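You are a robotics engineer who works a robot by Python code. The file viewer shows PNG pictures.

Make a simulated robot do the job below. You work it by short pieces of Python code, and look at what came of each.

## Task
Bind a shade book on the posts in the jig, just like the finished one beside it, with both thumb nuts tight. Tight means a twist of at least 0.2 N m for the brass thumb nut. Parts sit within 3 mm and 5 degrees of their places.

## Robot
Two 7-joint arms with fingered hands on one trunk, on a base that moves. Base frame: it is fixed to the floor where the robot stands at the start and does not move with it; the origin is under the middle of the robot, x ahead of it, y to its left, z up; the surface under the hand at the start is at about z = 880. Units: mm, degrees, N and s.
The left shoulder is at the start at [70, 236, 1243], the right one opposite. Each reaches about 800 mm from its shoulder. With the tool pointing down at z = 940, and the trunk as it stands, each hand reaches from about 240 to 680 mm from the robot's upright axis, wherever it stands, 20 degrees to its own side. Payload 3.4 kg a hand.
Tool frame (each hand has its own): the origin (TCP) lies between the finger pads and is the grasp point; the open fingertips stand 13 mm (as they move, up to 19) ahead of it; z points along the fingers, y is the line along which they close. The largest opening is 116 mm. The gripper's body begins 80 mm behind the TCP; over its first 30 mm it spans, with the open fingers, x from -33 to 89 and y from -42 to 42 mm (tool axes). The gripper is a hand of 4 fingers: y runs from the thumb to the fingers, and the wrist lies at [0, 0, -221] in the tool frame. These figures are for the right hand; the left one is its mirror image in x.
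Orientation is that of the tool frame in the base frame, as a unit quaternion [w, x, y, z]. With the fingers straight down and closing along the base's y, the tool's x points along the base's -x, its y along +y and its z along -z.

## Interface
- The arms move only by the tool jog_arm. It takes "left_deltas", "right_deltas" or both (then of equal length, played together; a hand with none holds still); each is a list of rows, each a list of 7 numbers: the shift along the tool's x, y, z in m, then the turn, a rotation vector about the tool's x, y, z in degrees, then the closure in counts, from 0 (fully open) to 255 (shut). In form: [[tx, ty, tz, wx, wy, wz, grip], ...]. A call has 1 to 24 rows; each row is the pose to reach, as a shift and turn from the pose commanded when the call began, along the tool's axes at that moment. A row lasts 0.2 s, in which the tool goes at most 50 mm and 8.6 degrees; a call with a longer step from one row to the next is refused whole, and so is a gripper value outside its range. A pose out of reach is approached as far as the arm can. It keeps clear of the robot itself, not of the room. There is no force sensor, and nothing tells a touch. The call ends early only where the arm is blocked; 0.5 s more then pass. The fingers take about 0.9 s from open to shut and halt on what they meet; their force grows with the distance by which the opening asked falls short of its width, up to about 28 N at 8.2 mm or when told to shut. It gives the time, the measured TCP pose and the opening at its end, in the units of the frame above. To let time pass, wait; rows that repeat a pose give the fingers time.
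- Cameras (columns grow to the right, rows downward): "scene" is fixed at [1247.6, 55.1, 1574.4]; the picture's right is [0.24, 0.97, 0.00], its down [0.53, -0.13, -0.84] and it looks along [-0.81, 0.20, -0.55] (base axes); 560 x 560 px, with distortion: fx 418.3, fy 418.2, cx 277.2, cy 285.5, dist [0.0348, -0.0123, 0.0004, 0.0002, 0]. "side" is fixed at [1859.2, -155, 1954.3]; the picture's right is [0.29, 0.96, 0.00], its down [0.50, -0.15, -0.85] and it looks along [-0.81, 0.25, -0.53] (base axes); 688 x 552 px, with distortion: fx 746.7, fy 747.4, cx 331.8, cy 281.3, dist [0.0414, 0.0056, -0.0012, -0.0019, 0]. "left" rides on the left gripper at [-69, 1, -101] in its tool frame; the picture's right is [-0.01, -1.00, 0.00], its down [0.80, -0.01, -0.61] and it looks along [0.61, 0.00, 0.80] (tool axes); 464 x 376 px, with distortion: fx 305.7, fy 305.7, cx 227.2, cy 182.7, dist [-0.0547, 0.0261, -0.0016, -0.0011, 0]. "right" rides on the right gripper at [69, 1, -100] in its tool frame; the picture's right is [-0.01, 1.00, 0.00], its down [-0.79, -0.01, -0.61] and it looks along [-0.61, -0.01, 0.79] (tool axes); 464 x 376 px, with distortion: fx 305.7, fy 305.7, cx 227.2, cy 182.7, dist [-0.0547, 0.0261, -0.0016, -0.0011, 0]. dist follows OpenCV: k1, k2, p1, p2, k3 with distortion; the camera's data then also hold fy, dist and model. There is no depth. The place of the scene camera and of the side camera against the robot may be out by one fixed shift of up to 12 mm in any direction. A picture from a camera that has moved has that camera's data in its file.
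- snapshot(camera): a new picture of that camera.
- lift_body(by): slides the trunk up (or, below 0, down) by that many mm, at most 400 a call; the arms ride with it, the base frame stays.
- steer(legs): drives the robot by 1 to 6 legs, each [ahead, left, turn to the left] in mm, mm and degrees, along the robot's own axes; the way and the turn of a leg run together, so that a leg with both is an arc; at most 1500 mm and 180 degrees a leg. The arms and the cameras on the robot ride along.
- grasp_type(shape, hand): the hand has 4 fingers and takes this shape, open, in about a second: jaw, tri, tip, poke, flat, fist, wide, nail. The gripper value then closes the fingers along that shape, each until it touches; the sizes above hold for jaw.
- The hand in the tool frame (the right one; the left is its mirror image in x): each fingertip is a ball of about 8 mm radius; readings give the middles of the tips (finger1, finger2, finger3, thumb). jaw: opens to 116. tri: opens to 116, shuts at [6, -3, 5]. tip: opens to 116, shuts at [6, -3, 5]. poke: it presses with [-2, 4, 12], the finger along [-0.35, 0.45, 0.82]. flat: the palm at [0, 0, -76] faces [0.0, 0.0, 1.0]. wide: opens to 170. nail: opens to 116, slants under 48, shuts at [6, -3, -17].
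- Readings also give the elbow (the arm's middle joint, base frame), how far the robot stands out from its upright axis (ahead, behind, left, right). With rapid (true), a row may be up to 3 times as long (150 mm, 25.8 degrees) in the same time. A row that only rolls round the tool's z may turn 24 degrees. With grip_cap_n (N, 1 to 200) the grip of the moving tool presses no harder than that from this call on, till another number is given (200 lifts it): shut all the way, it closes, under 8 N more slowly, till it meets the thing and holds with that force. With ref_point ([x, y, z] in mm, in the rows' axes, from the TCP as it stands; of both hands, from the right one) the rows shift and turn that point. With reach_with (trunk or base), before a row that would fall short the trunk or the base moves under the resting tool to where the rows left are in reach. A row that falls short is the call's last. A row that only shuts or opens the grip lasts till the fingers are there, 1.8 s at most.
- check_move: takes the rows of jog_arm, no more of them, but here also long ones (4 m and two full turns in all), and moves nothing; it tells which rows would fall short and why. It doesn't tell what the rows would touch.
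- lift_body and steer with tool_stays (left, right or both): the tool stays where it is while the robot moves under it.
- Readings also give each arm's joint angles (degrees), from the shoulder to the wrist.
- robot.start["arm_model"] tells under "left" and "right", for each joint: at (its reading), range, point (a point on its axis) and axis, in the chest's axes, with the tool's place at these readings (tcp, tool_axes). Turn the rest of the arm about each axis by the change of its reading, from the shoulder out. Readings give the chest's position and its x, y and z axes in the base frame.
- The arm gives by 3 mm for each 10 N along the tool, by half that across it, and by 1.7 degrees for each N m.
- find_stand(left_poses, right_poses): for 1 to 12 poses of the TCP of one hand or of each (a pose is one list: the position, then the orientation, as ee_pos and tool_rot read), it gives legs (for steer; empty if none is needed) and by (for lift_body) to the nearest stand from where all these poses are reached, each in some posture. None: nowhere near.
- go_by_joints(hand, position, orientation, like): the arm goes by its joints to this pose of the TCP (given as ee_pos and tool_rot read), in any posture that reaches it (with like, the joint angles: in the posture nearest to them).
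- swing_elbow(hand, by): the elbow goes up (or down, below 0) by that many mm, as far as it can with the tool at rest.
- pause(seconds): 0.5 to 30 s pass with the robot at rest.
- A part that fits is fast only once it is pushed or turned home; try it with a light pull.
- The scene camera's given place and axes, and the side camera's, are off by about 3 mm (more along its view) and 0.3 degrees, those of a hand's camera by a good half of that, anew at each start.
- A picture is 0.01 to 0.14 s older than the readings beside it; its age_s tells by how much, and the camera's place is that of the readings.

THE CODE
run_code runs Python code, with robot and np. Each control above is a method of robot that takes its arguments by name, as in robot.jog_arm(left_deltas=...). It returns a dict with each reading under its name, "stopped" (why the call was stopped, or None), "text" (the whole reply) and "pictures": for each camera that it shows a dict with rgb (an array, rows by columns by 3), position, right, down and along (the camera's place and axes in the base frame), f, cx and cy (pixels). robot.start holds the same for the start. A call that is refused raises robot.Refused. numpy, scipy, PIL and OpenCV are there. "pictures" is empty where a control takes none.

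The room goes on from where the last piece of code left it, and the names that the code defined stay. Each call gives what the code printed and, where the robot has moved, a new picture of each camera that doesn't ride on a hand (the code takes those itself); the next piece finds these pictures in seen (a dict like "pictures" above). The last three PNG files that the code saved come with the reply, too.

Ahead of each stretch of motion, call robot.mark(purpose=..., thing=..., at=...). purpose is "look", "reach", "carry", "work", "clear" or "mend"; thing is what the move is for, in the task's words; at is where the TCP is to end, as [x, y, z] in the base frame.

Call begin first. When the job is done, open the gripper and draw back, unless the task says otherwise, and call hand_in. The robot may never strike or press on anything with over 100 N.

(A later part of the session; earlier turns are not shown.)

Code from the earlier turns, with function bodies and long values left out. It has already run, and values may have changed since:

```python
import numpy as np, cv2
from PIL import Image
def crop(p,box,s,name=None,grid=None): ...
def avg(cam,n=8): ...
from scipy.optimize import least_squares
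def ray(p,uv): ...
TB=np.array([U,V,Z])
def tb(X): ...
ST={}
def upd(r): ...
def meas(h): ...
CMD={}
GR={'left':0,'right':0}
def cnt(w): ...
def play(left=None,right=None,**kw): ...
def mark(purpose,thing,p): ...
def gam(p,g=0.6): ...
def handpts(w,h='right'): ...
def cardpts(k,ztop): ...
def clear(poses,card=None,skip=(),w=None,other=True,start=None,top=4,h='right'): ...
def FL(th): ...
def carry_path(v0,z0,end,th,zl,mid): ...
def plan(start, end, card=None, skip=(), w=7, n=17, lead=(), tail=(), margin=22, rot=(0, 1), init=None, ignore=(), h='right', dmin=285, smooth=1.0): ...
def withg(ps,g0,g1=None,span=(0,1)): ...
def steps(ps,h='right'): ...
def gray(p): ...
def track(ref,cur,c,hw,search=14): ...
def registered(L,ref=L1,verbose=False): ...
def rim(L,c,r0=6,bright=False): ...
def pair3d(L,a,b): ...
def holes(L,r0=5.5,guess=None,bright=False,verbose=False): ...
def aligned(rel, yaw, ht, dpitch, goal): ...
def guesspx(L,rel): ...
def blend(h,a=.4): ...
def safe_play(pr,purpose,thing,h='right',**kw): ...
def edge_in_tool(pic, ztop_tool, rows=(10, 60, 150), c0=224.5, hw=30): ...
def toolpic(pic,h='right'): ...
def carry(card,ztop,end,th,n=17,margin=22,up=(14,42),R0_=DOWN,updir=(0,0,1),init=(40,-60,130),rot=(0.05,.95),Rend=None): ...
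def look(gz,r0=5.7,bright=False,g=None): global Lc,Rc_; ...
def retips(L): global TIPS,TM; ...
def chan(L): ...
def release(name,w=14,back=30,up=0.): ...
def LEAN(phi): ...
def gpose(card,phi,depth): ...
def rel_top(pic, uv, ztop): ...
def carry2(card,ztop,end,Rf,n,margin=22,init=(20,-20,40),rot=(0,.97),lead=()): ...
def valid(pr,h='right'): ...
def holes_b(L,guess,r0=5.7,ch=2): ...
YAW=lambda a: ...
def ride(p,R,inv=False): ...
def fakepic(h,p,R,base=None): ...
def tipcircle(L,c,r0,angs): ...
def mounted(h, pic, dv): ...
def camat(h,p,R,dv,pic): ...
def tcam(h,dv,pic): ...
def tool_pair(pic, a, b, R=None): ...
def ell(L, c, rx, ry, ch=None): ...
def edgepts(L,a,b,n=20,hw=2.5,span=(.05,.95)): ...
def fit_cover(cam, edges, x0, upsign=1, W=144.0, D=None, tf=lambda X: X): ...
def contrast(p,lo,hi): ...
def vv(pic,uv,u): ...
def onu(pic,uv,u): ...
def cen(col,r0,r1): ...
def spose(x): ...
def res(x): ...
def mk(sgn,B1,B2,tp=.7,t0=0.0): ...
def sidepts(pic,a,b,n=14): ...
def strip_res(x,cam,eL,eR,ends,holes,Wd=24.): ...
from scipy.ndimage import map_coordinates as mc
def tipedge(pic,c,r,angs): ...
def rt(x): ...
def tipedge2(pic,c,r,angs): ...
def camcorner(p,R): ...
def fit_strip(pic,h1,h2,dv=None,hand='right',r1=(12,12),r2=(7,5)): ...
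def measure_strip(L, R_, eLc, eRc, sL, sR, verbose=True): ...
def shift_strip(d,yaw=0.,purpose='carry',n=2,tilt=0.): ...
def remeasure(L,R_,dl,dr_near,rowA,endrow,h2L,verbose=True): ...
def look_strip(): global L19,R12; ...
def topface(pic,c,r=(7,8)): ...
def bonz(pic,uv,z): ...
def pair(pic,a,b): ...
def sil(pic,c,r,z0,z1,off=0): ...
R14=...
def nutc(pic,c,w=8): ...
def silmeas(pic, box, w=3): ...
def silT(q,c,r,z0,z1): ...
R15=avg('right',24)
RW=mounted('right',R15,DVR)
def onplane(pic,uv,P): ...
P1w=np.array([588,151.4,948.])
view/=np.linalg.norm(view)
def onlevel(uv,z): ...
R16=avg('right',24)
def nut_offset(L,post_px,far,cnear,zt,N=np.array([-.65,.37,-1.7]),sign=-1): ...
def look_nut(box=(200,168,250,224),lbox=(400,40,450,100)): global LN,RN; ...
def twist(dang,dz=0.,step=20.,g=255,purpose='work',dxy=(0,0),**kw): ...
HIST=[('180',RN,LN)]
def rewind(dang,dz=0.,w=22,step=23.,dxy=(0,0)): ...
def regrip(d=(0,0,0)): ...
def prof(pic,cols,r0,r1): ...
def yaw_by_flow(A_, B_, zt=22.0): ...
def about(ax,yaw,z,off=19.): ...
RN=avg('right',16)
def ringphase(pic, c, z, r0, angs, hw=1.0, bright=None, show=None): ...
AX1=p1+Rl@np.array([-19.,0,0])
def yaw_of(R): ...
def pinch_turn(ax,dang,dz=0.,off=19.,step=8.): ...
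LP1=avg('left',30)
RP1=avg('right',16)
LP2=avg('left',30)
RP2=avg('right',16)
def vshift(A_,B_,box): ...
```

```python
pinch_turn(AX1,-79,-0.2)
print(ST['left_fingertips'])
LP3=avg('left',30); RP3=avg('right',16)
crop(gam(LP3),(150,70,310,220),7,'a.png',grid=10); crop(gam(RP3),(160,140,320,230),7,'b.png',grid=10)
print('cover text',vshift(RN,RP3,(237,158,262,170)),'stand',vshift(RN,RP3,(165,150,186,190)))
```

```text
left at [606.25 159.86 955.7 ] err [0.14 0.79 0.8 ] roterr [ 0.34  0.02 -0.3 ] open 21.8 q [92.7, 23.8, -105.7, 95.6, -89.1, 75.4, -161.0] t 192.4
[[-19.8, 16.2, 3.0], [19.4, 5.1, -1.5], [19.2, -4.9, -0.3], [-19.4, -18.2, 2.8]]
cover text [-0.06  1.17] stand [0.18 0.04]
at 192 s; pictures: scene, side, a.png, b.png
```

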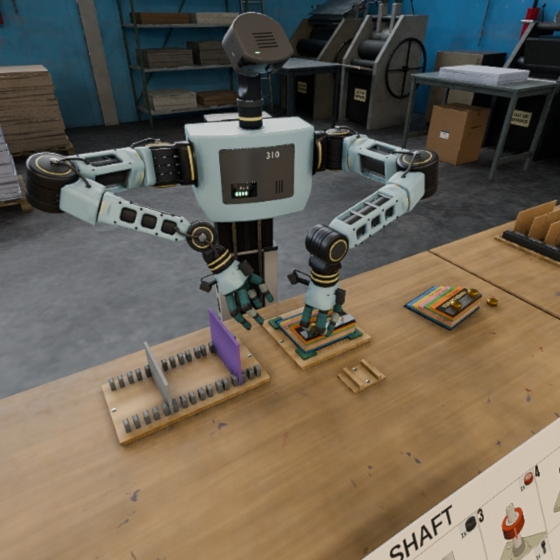

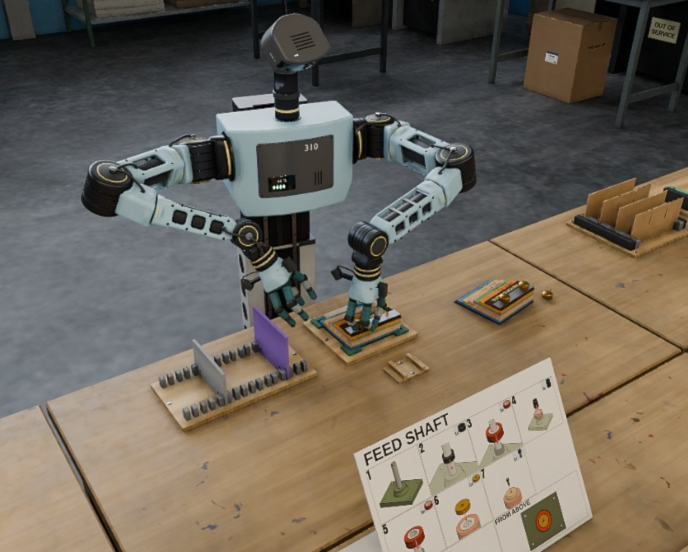

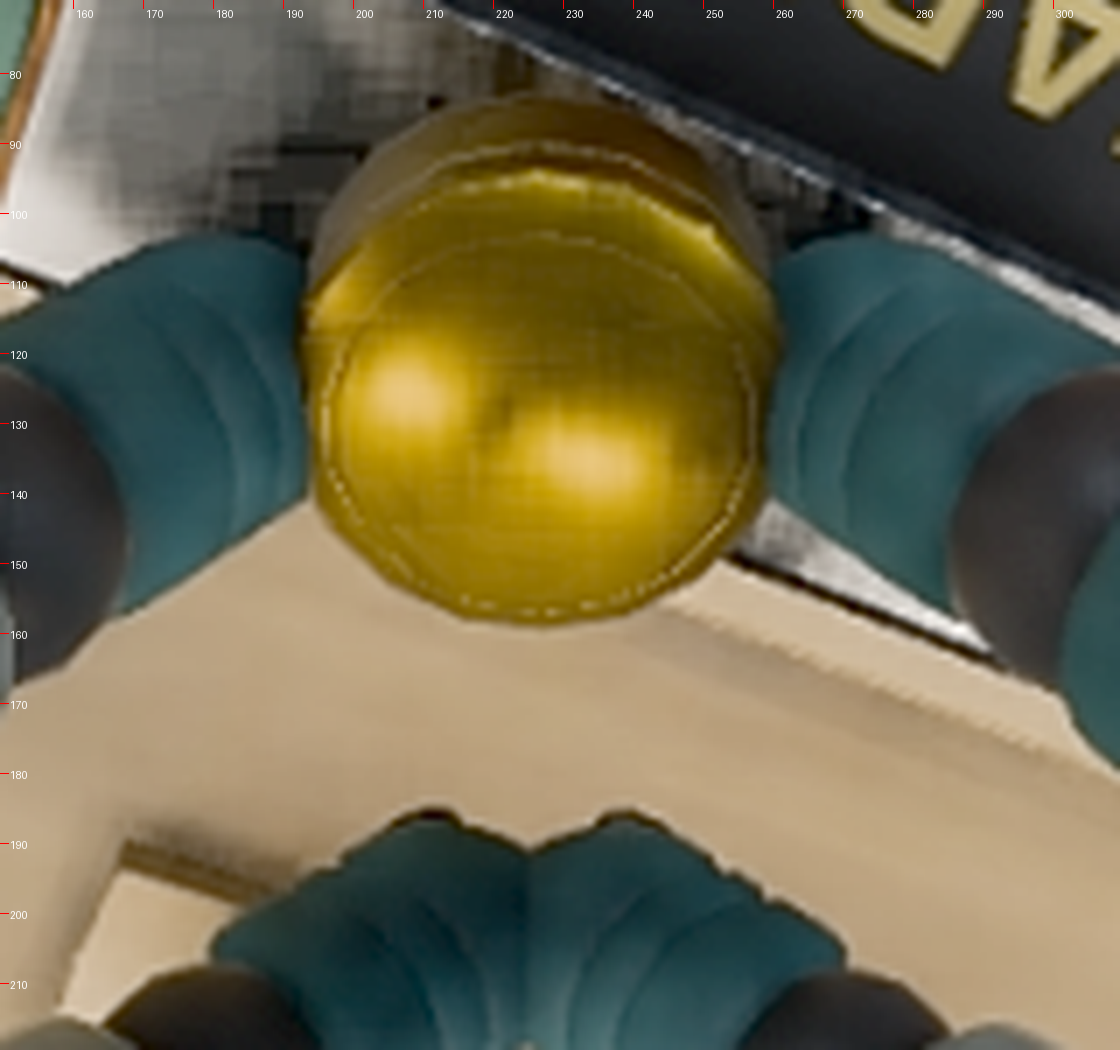

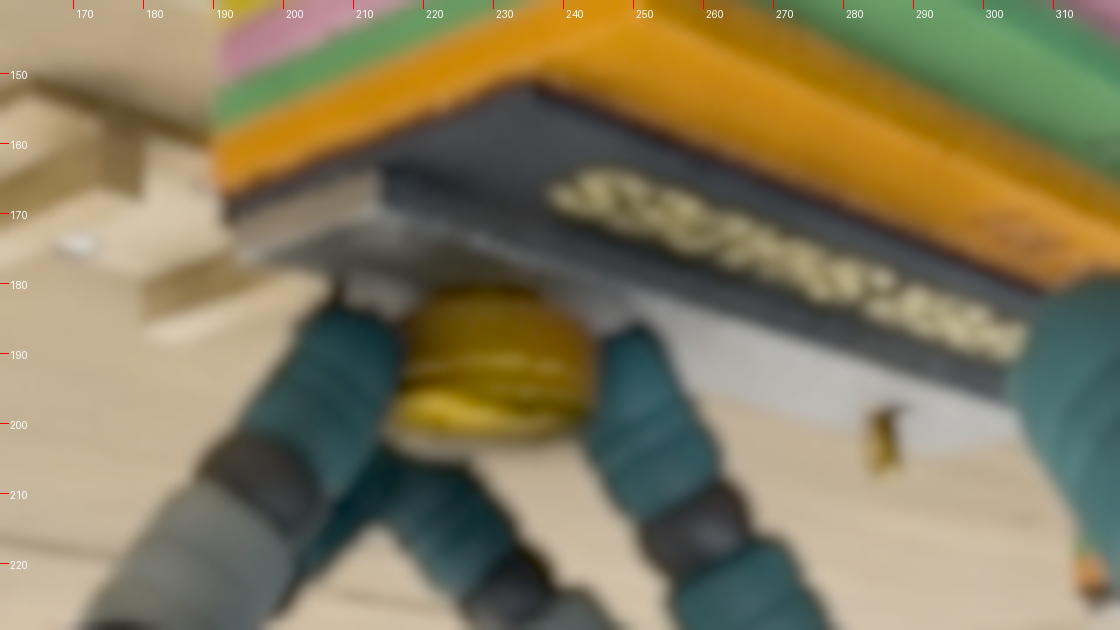

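```python
def pinch_rewind(ax,dang,z,off=19.,w=38):
    pl,Rl=CMD['left']; y0=yaw_of(Rl)
    for step in (16.,8.3):
        n=int(np.ceil(abs(dang)/step)); ww=np.ones(n+1); ww[0]=.55; ww[-1]=.45; t=np.cumsum(ww)/ww.sum(); g=cnt(w)
        pr=[(np.r_[pl[:2],(pl[2]+z)/2],Rl,g)]+[about(ax,y0+dang*s,z,off)+(g,) for s in t]
        ang=np.r_[0,dang*t]
        try:
            if step>9:
                rows=[[float(x) for x in Rl.T@(p-pl)/1000]+[0.,0.,float(-a),int(round(g))] for (p,R,g_),a in zip(pr,ang)]
                mark('work','brass thumb nut',pr[-1][0]); r=upd(robot.jog_arm(left_deltas=rows)); CMD['left']=pr[-1][:2]; GR['left']=g
                p,R=meas('left'); print(r['stopped'],'at',p,'err',p-CMD['left'][0],'open',ST['left_opening'],'q',ST['left_joint angles'],'t',ST['t'])
            else:
                mark('work','brass thumb nut',pr[-1][0]); play(left=pr)
            return
        except robot.Refused as e: print('refused',e)
pinch_rewind(AX1,202,955.3)
LN2=avg('left',24); RN2=avg('right',16)
crop(gam(LN2),(150,70,310,220),7,'a.png',grid=10)
a=crop(gam(RN),(190,160,270,215),12,None,grid=10); b=crop(gam(RN2),(190,160,270,215),12,None,grid=10)
im=Image.new('RGB',(960,1320)); im.paste(a,(0,0)); im.paste(b,(0,660)); im.save('b.png')
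print('nut',vshift(RN,RN2,(216,186,241,204)),'cover text',vshift(RN,RN2,(237,158,262,170)),'stand',vshift(RN,RN2,(165,150,180,190)))
```

```text
refused row 3 steps farther than a row can; nothing moved
left at [575.02 137.9  956.3 ] err [-0.54  0.22  1.  ] roterr [-0.03  0.11 -0.23] open 37.7 q [94.4, 19.9, -107.2, 98.3, -88.1, 74.0, 47.1] t 200.3
nut [-0.17 -0.44] cover text [-0.19  0.1 ] stand [-2.05 -0.35]
at 200 s; pictures: scene, side, a.png, b.png
```

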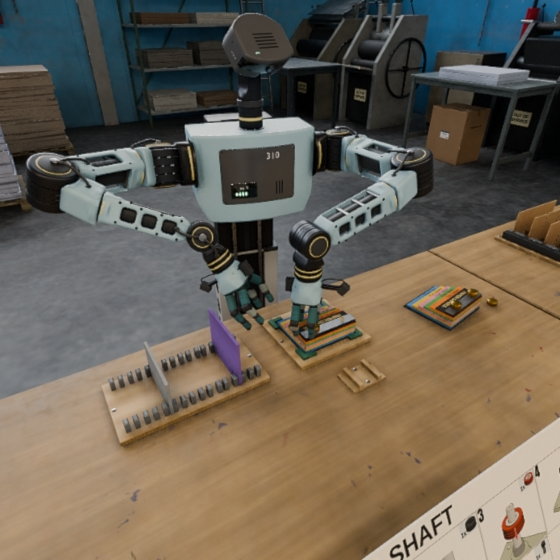

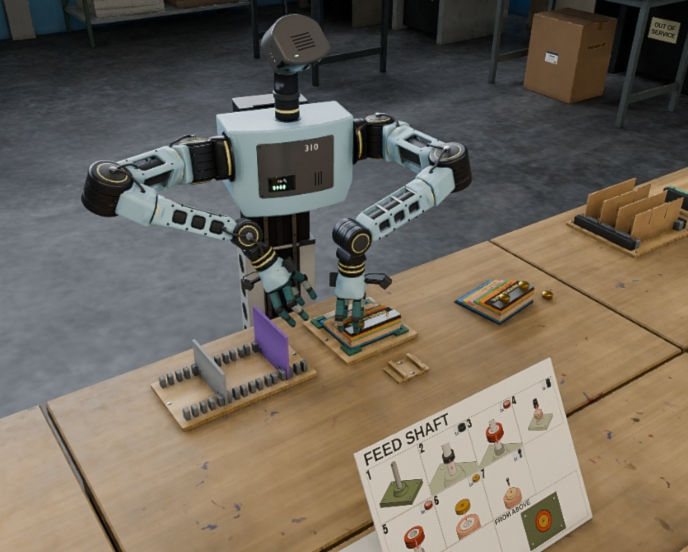

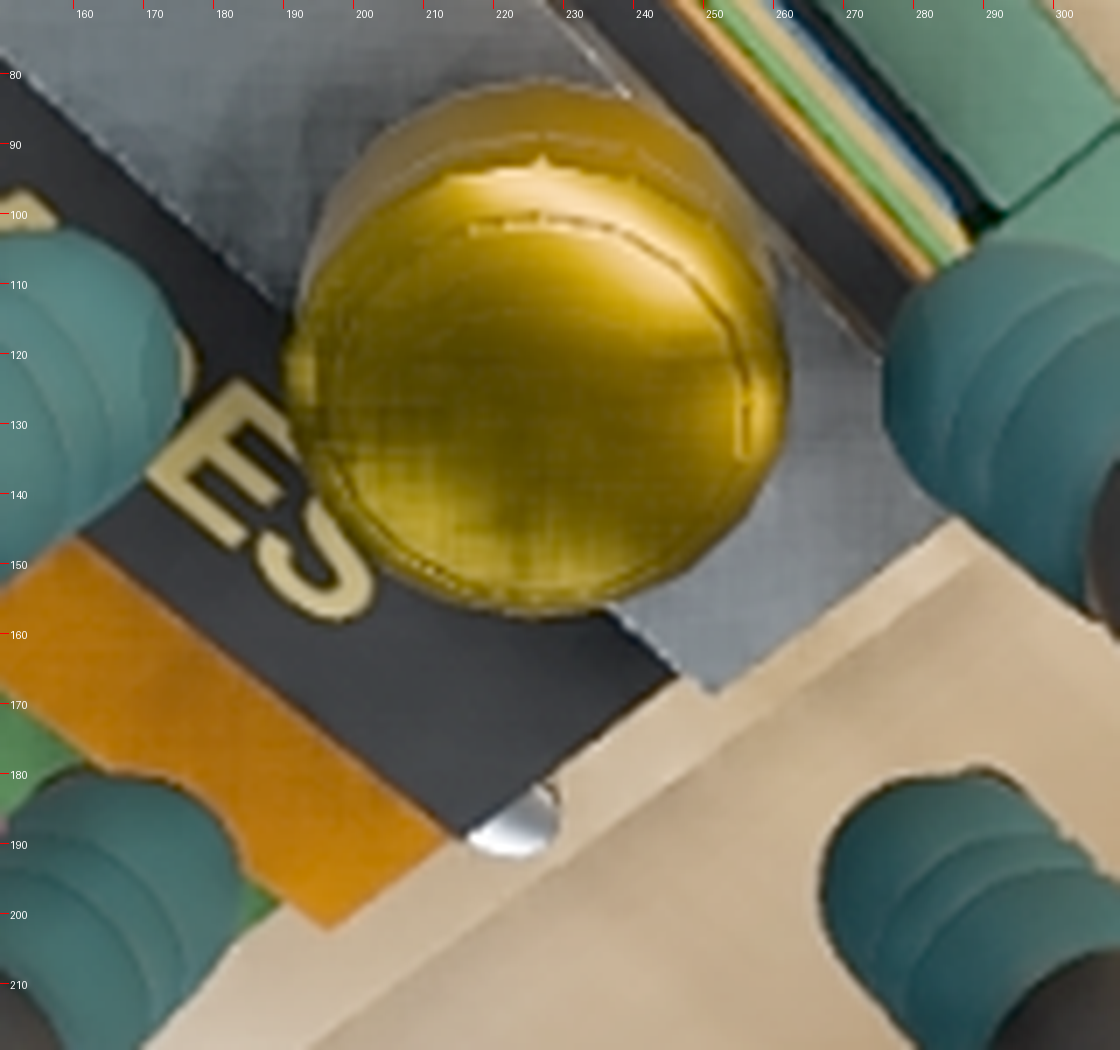

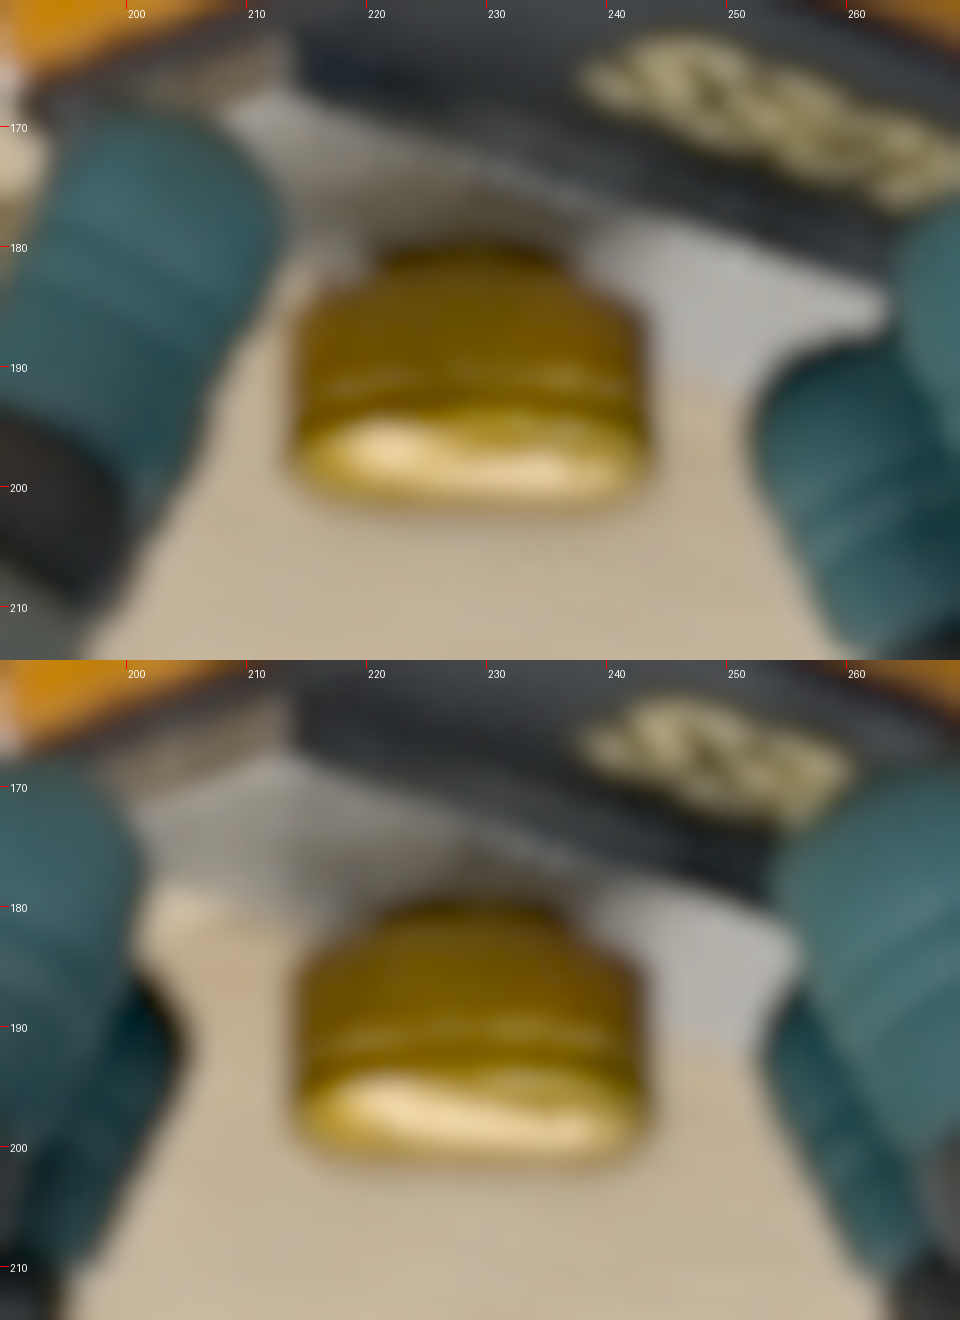

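```python
pl,Rl=CMD['left']
mark('work','brass thumb nut',pl); play(left=[(pl+[0,0,-.7],Rl,255)])
LP0=avg('left',24); print(ST['left_fingertips'])
pinch_turn(AX1,-101,-0.6)
print(ST['left_fingertips'])
LP1=avg('left',24); RP1=avg('right',16)
def pairpic(A_,B_,name='a.png',box=(180,75,275,170)):
    a=crop(gam(A_),box,8,None,grid=10); b=crop(gam(B_),box,8,None,grid=10)
    im=Image.new('RGB',(a.width*2,a.height)); im.paste(a,(0,0)); im.paste(b,(a.width,0)); im.save(name)
pairpic(LP0,LP1); crop(gam(RP1),(160,140,320,230),7,'b.png',grid=10)
print('cover text',vshift(RN,RP1,(237,158,262,170)),'stand',vshift(RN,RP1,(165,150,186,190)))
```

```text
left at [575.59 137.72 954.5 ] err [ 0.03  0.04 -0.1 ] roterr [-0.03  0.11 -0.23] open 14.9 q [94.3, 19.9, -107.2, 98.1, -88.2, 73.9, 46.9] t 201.7
[[-19.2, 20.7, 5.2], [18.5, 11.5, 5.4], [19.6, -9.9, 4.9], [-17.5, -19.0, 5.0]]
left at [578.15 166.1  952.9 ] err [ 0.29 -0.81 -1.1 ] roterr [ 0.16  0.03 -0.18] open 15.5 q [95.3, 25.8, -107.8, 103.2, -88.7, 74.0, -55.0] t 205.1
[[-18.9, 17.9, 4.0], [18.7, 4.8, 3.0], [18.7, -4.1, 3.5], [-17.1, -17.5, 4.0]]
cover text [-0.26  0.17] stand [-0.13 -0.13]
at 205 s; pictures: scene, side, a.png, b.png
```

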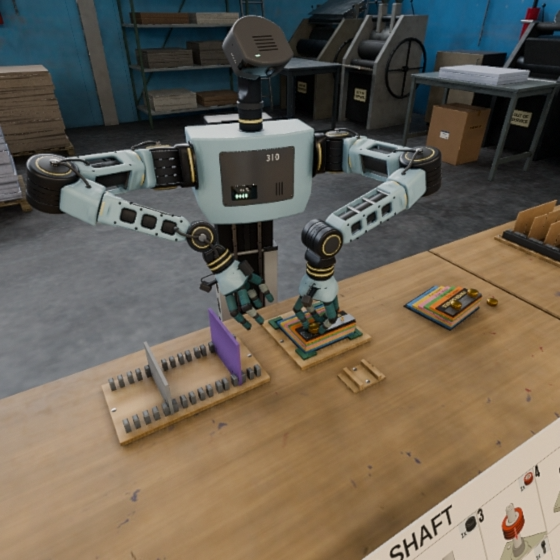

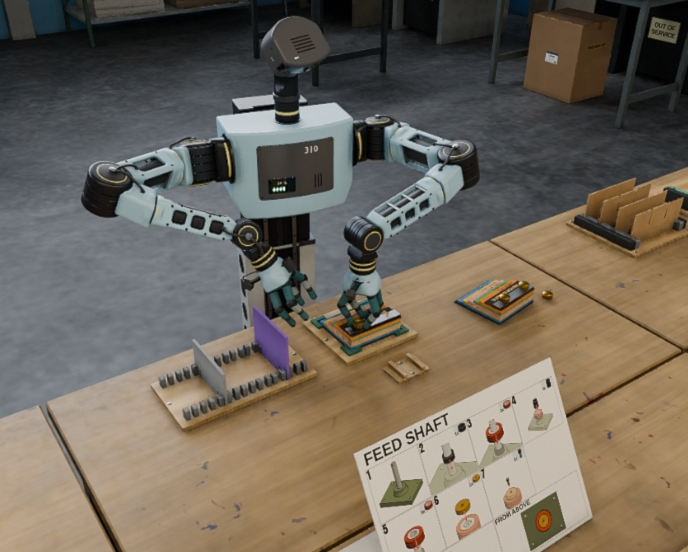

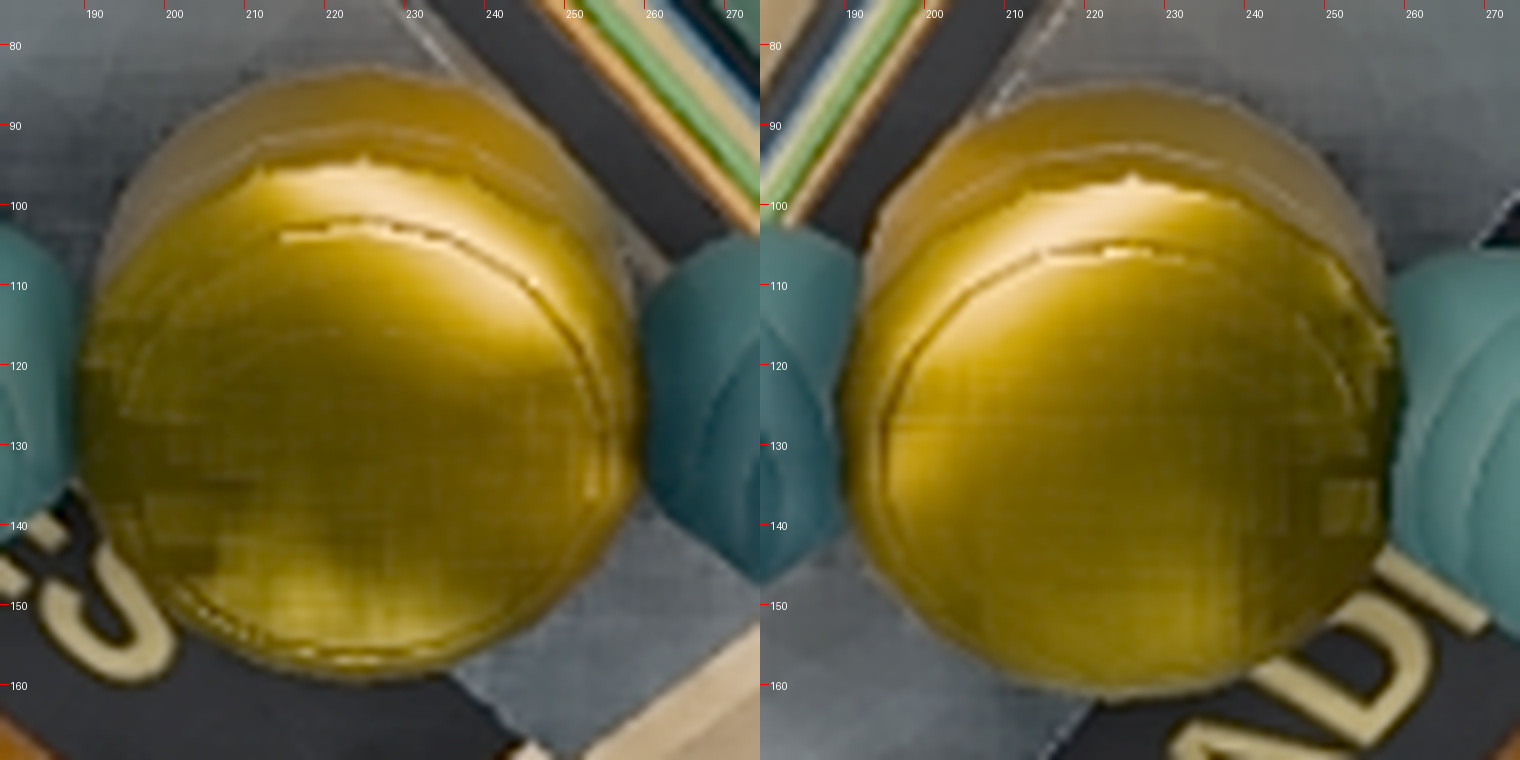

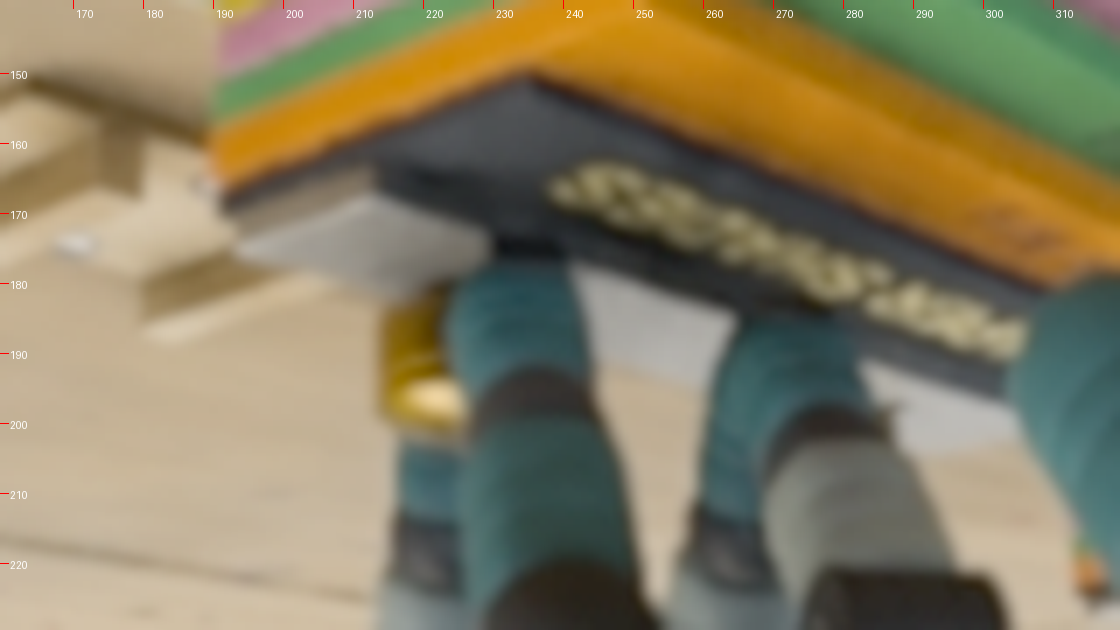

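```python
pinch_turn(AX1,-101,-0.1)
print(ST['left_fingertips'])
LP2=avg('left',24); RP2=avg('right',16)
pairpic(LP1,LP2); crop(gam(RP2),(160,140,320,230),7,'b.png',grid=10)
print('nut',vshift(RN,RP2,(219,186,240,204)),'cover text',vshift(RN,RP2,(237,158,262,170)),'stand',vshift(RN,RP2,(165,150,186,190)))
```

```text
left at [605.88 158.62 952.9 ] err [-0.24 -0.45 -1.  ] roterr [-0.11 -0.12  0.06] open 15.5 q [92.4, 24.1, -105.7, 95.9, -89.5, 74.9, -160.7] t 208.5
[[-18.8, 17.1, 4.1], [18.7, 4.8, 3.0], [18.7, -4.1, 3.5], [-18.4, -18.2, 4.1]]
nut [-0.74 -1.09] cover text [0.23 0.05] stand [-0.07  0.01]
at 209 s; pictures: scene, side, a.png, b.png
```

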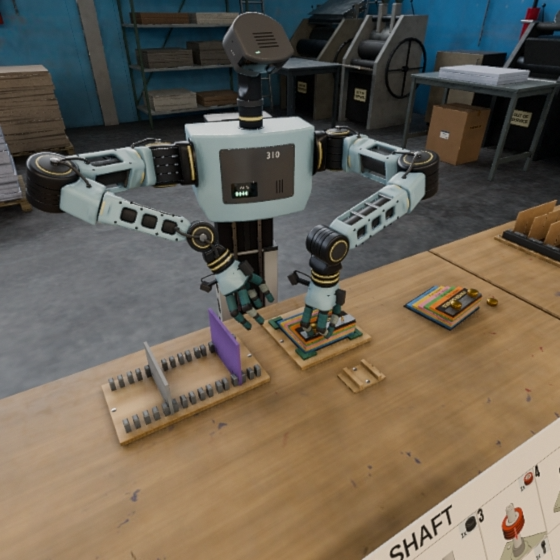

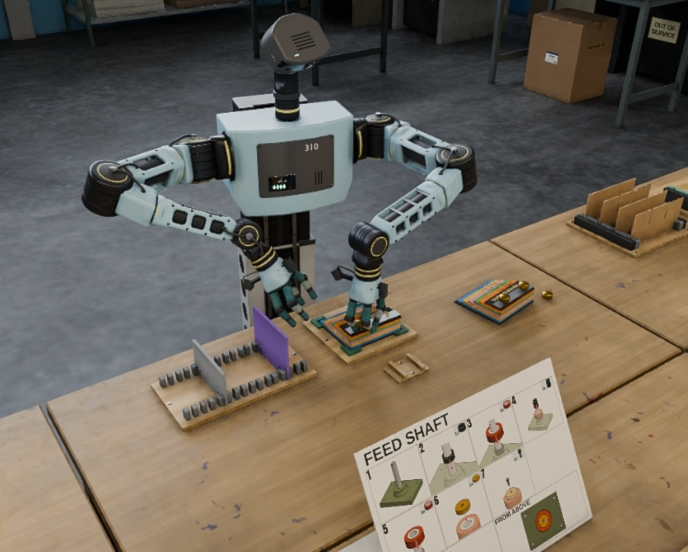

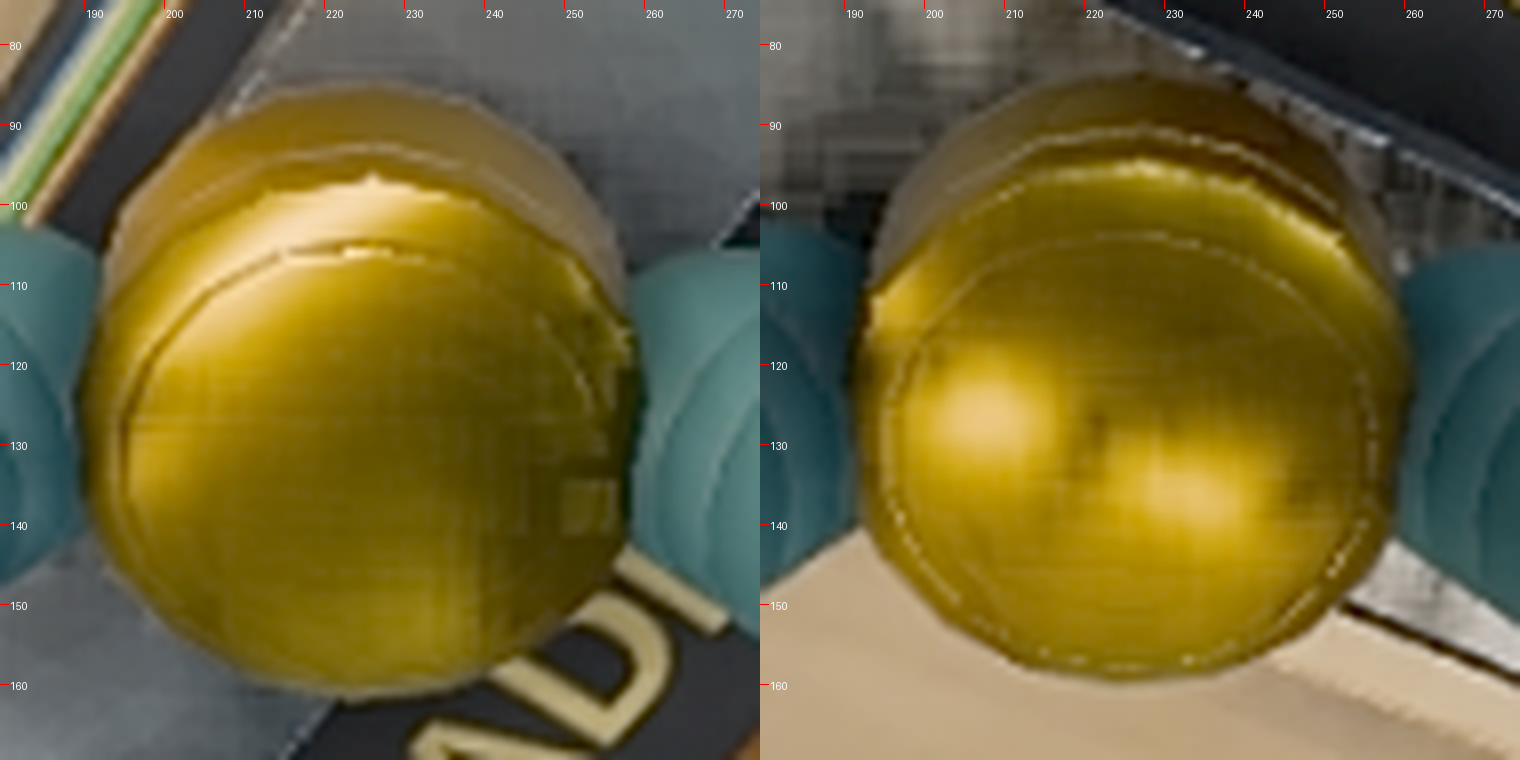

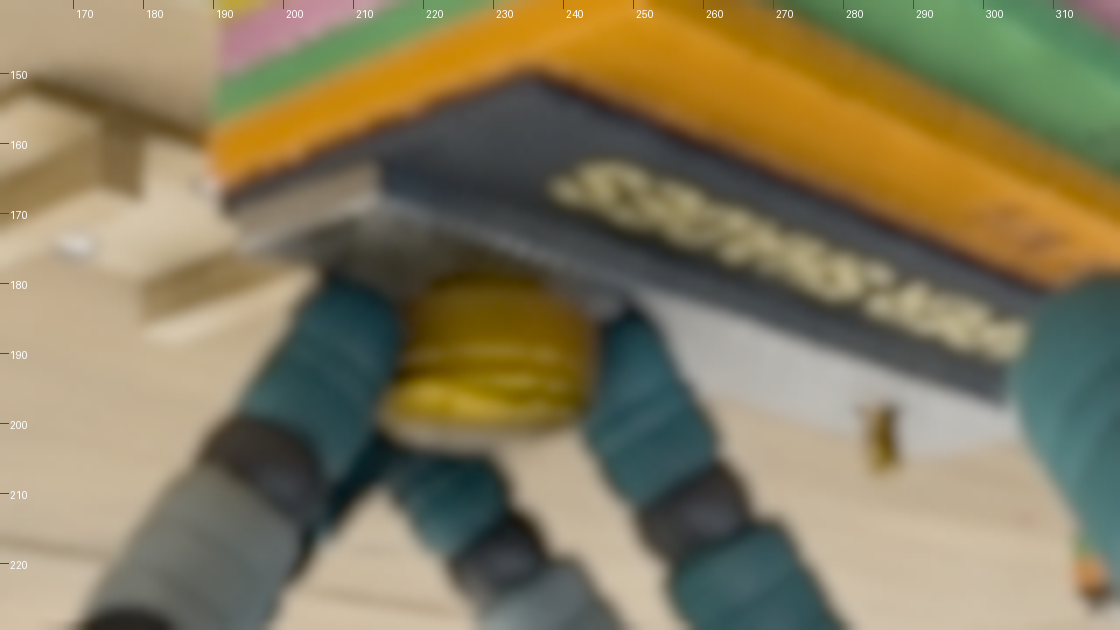

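```python
def zat(uv,along):
    return onplane(RW,uv,P1w+view*along)[2]
def rimrow(pic,cols,r0,r1):
    p=pic['rgb'][r0:r1,cols[0]:cols[1]].astype(float).mean(1); b=p[:,2]; from scipy.interpolate import CubicSpline
    cs=CubicSpline(np.arange(r0,r1),b); x=np.arange(r0,r1-1,.02); i=cs(x).argmin(); 
    y=cs(x); bg=y[-1]; j=i+np.argmax(y[i:]>(y[i]+bg)/2); return x[j]
h=rimrow(R15,(220,230),221,230); n0=rimrow(RN,(223,235),199,209); n2=rimrow(RN2,(223,235),199,209); print(h,n0,n2)
zb=zat((225,200.9),-7.15); zt_=zat((225,h),11.5); print('hover: hub bottom',zb,'top',zt_,'height',zt_-zb)
zs=zat((229,181.0),0); print('strip (R15 frame)',zs)
sh=vshift(RN,R15,(237,158,262,170))[1]
for nm,r in (('RN',n0+sh),('RN2',n2+sh-.1),('now',n0+sh-1.14)):
    print(nm,'gap',zat((228,r),11.5)-(zt_-zb)-zs)
# strip surface by its near edge, 12 mm from the post
e=edgepts(R15,(233,175),(275,190.5),10); 
for uv in e[[0,4,9]]:
    o,d=ray(RW,uv); o=tb(o); d=TB@d; P=o+d*(P1w[0]-11.7-o[0])/d[0]; print(uv,P)
```

```text
225.92000000000252 203.26000000000218 202.7400000000019
hover: hub bottom 959.2929746082776 top 976.6193039966785 height 17.326329388400836
strip (R15 frame) 939.9214006785417
RN gap -0.0005299688157265336
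RN2 gap -0.5585743329705792
now gap -1.0271326623026198
[235.17 175.59] [576.3  147.55 938.86]
[252.1  181.42] [576.3  168.81 939.09]
[273.39 188.38] [576.3  199.33 939.06]
at 209 s; pictures: none, as the robot has not moved
```

```python
def pinch_rewind(ax,dang,z,off=19.,w=39,step=19.):
    pl,Rl=CMD['left']; y0=yaw_of(Rl)
    n=int(np.ceil(abs(dang)/step)); ww=np.ones(n+1); ww[0]=.55; ww[-1]=.45; t=np.cumsum(ww)/ww.sum(); g=int(round(cnt(w)))
    pe,Re_=about(ax,y0+dang,z,off); dz=z-pl[2]
    mark('work','brass thumb nut',pe)
    try:
        rows=[[0.,0.,0.,0.,0.,0.,g]]+[[0.,0.,float(-dz/1000*min(1,2*s)),0.,0.,float(-dang*s),g] for s in t]
        r=upd(robot.jog_arm(left_deltas=rows,ref_point=[-off,0.,0.])); print('ref_point')
        pe=np.r_[(pl+Rl@np.array([-off,0,0])+Re_@np.array([off,0,0]))[:2],z]
    except robot.Refused as e:
        print('refused',e)
        rows=[[0.,0.,0.,0.,0.,0.,g]]+[[float(x) for x in Rl.T@(about(ax,y0+dang*s,pl[2]+dz*min(1,2*s),off)[0]-pl)/1000]+[0.,0.,float(-dang*s),g] for s in t]
        r=upd(robot.jog_arm(left_deltas=rows,rapid=True))
    CMD['left']=(pe,Re_); GR['left']=g
    p,R=meas('left'); print(r['stopped'],'at',p,'err',p-pe,'open',ST['left_opening'],'q',ST['left_joint angles'],'t',ST['t'])
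pinch_rewind(AX1,304,954.6)
LN3=avg('left',24); RN3=avg('right',24)
crop(gam(LN3),(150,70,310,220),7,'a.png',grid=10); crop(gam(RN3,.45),(195,160,265,215),14,'b.png',grid=10)
```

```text
refused row 2 steps farther than a row can; nothing moved
None at [605.2  142.63 955.4 ] err [0.33 1.35 0.8 ] open 39.4 q [95.9, 20.0, -108.7, 92.7, -84.9, 73.1, 142.9] t 213.5
at 213 s; pictures: scene, side, a.png, b.png
```

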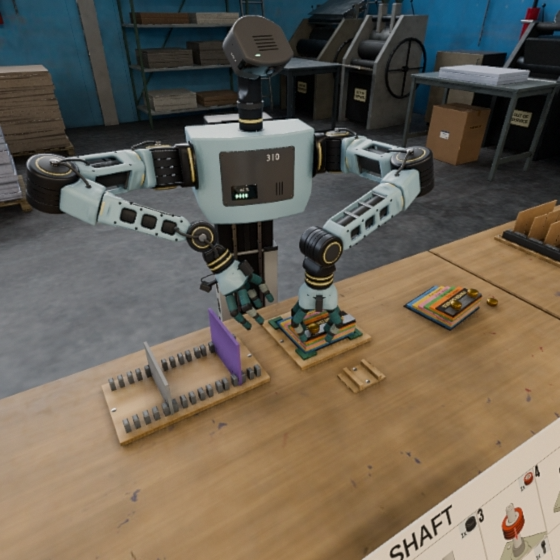

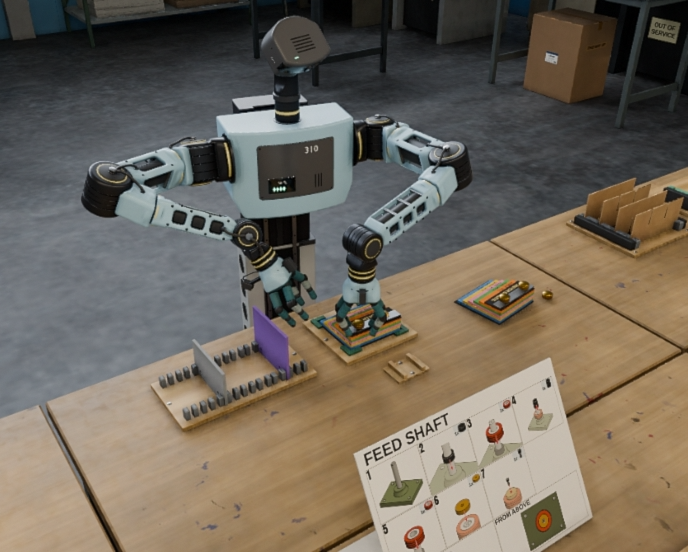

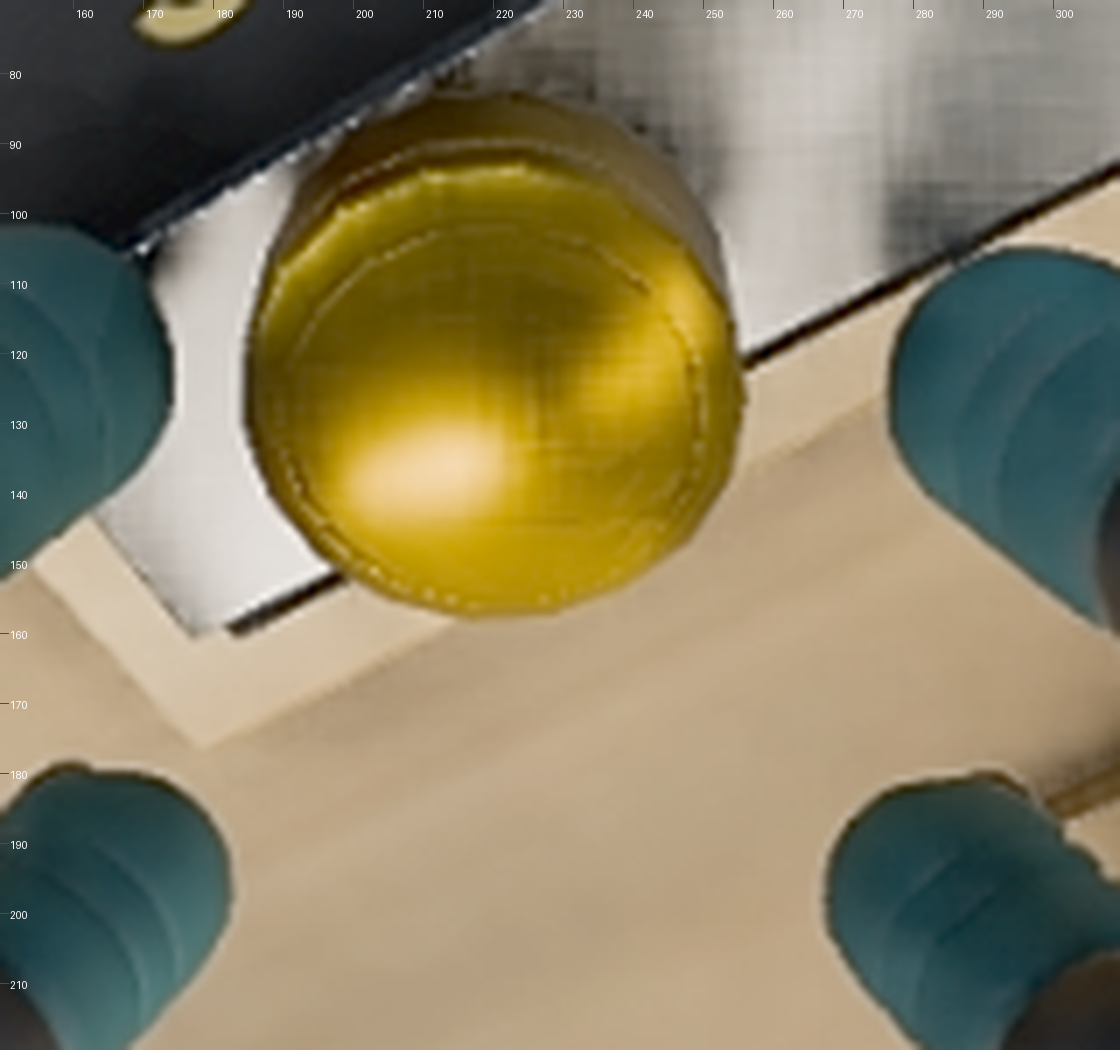

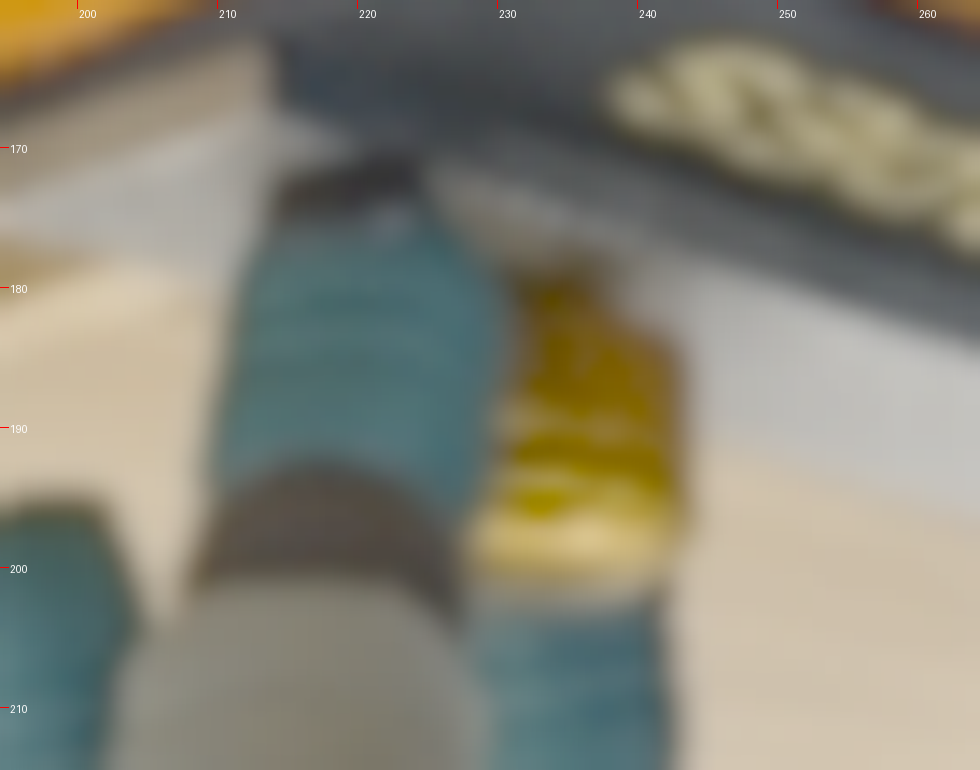

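```python
pl,Rl=CMD['left']; p1=pl+Rl@np.array([0,1.5,0.3])
mark('work','brass thumb nut',p1); play(left=[(p1,Rl,cnt(30)),(p1,Rl,255)],grip_cap_n=200)
LP0=avg('left',24); print(ST['left_fingertips'])
AXb=AX1+np.r_[(p1-pl)[:2],0]*.4
pinch_turn(AXb,-101,-0.9)
print(ST['left_fingertips'])
LP1=avg('left',24); RP1=avg('right',16)
pairpic(LP0,LP1); crop(gam(RP1),(160,140,320,230),7,'b.png',grid=10)
print('cover text',vshift(RN,RP1,(237,158,262,170)),'stand',vshift(RN,RP1,(165,150,186,190)))
```

```text
left at [605.79 140.46 955.1 ] err [1.72 0.46 0.8 ] roterr [ 0.14  0.31 -0.19] open 20.2 q [95.8, 19.6, -108.7, 92.5, -84.9, 73.1, 142.9] t 214.8
[[-19.4, 21.3, 4.9], [19.0, 11.4, 5.8], [19.6, -14.2, 3.9], [-18.1, -21.4, 5.5]]
left at [573.6 135.3 953.7] err [-1.88 -1.64  0.3 ] roterr [-0.06  0.22 -0.3 ] open 14.0 q [94.3, 20.0, -107.0, 98.3, -88.0, 73.9, 48.0] t 218.1
[[-19.3, 16.8, 5.1], [19.3, 3.6, 3.9], [19.5, -5.9, 4.0], [-18.2, -16.9, 2.8]]
cover text [1.03 0.92] stand [ 0.2  -0.02]
at 218 s; pictures: scene, side, a.png, b.png
```

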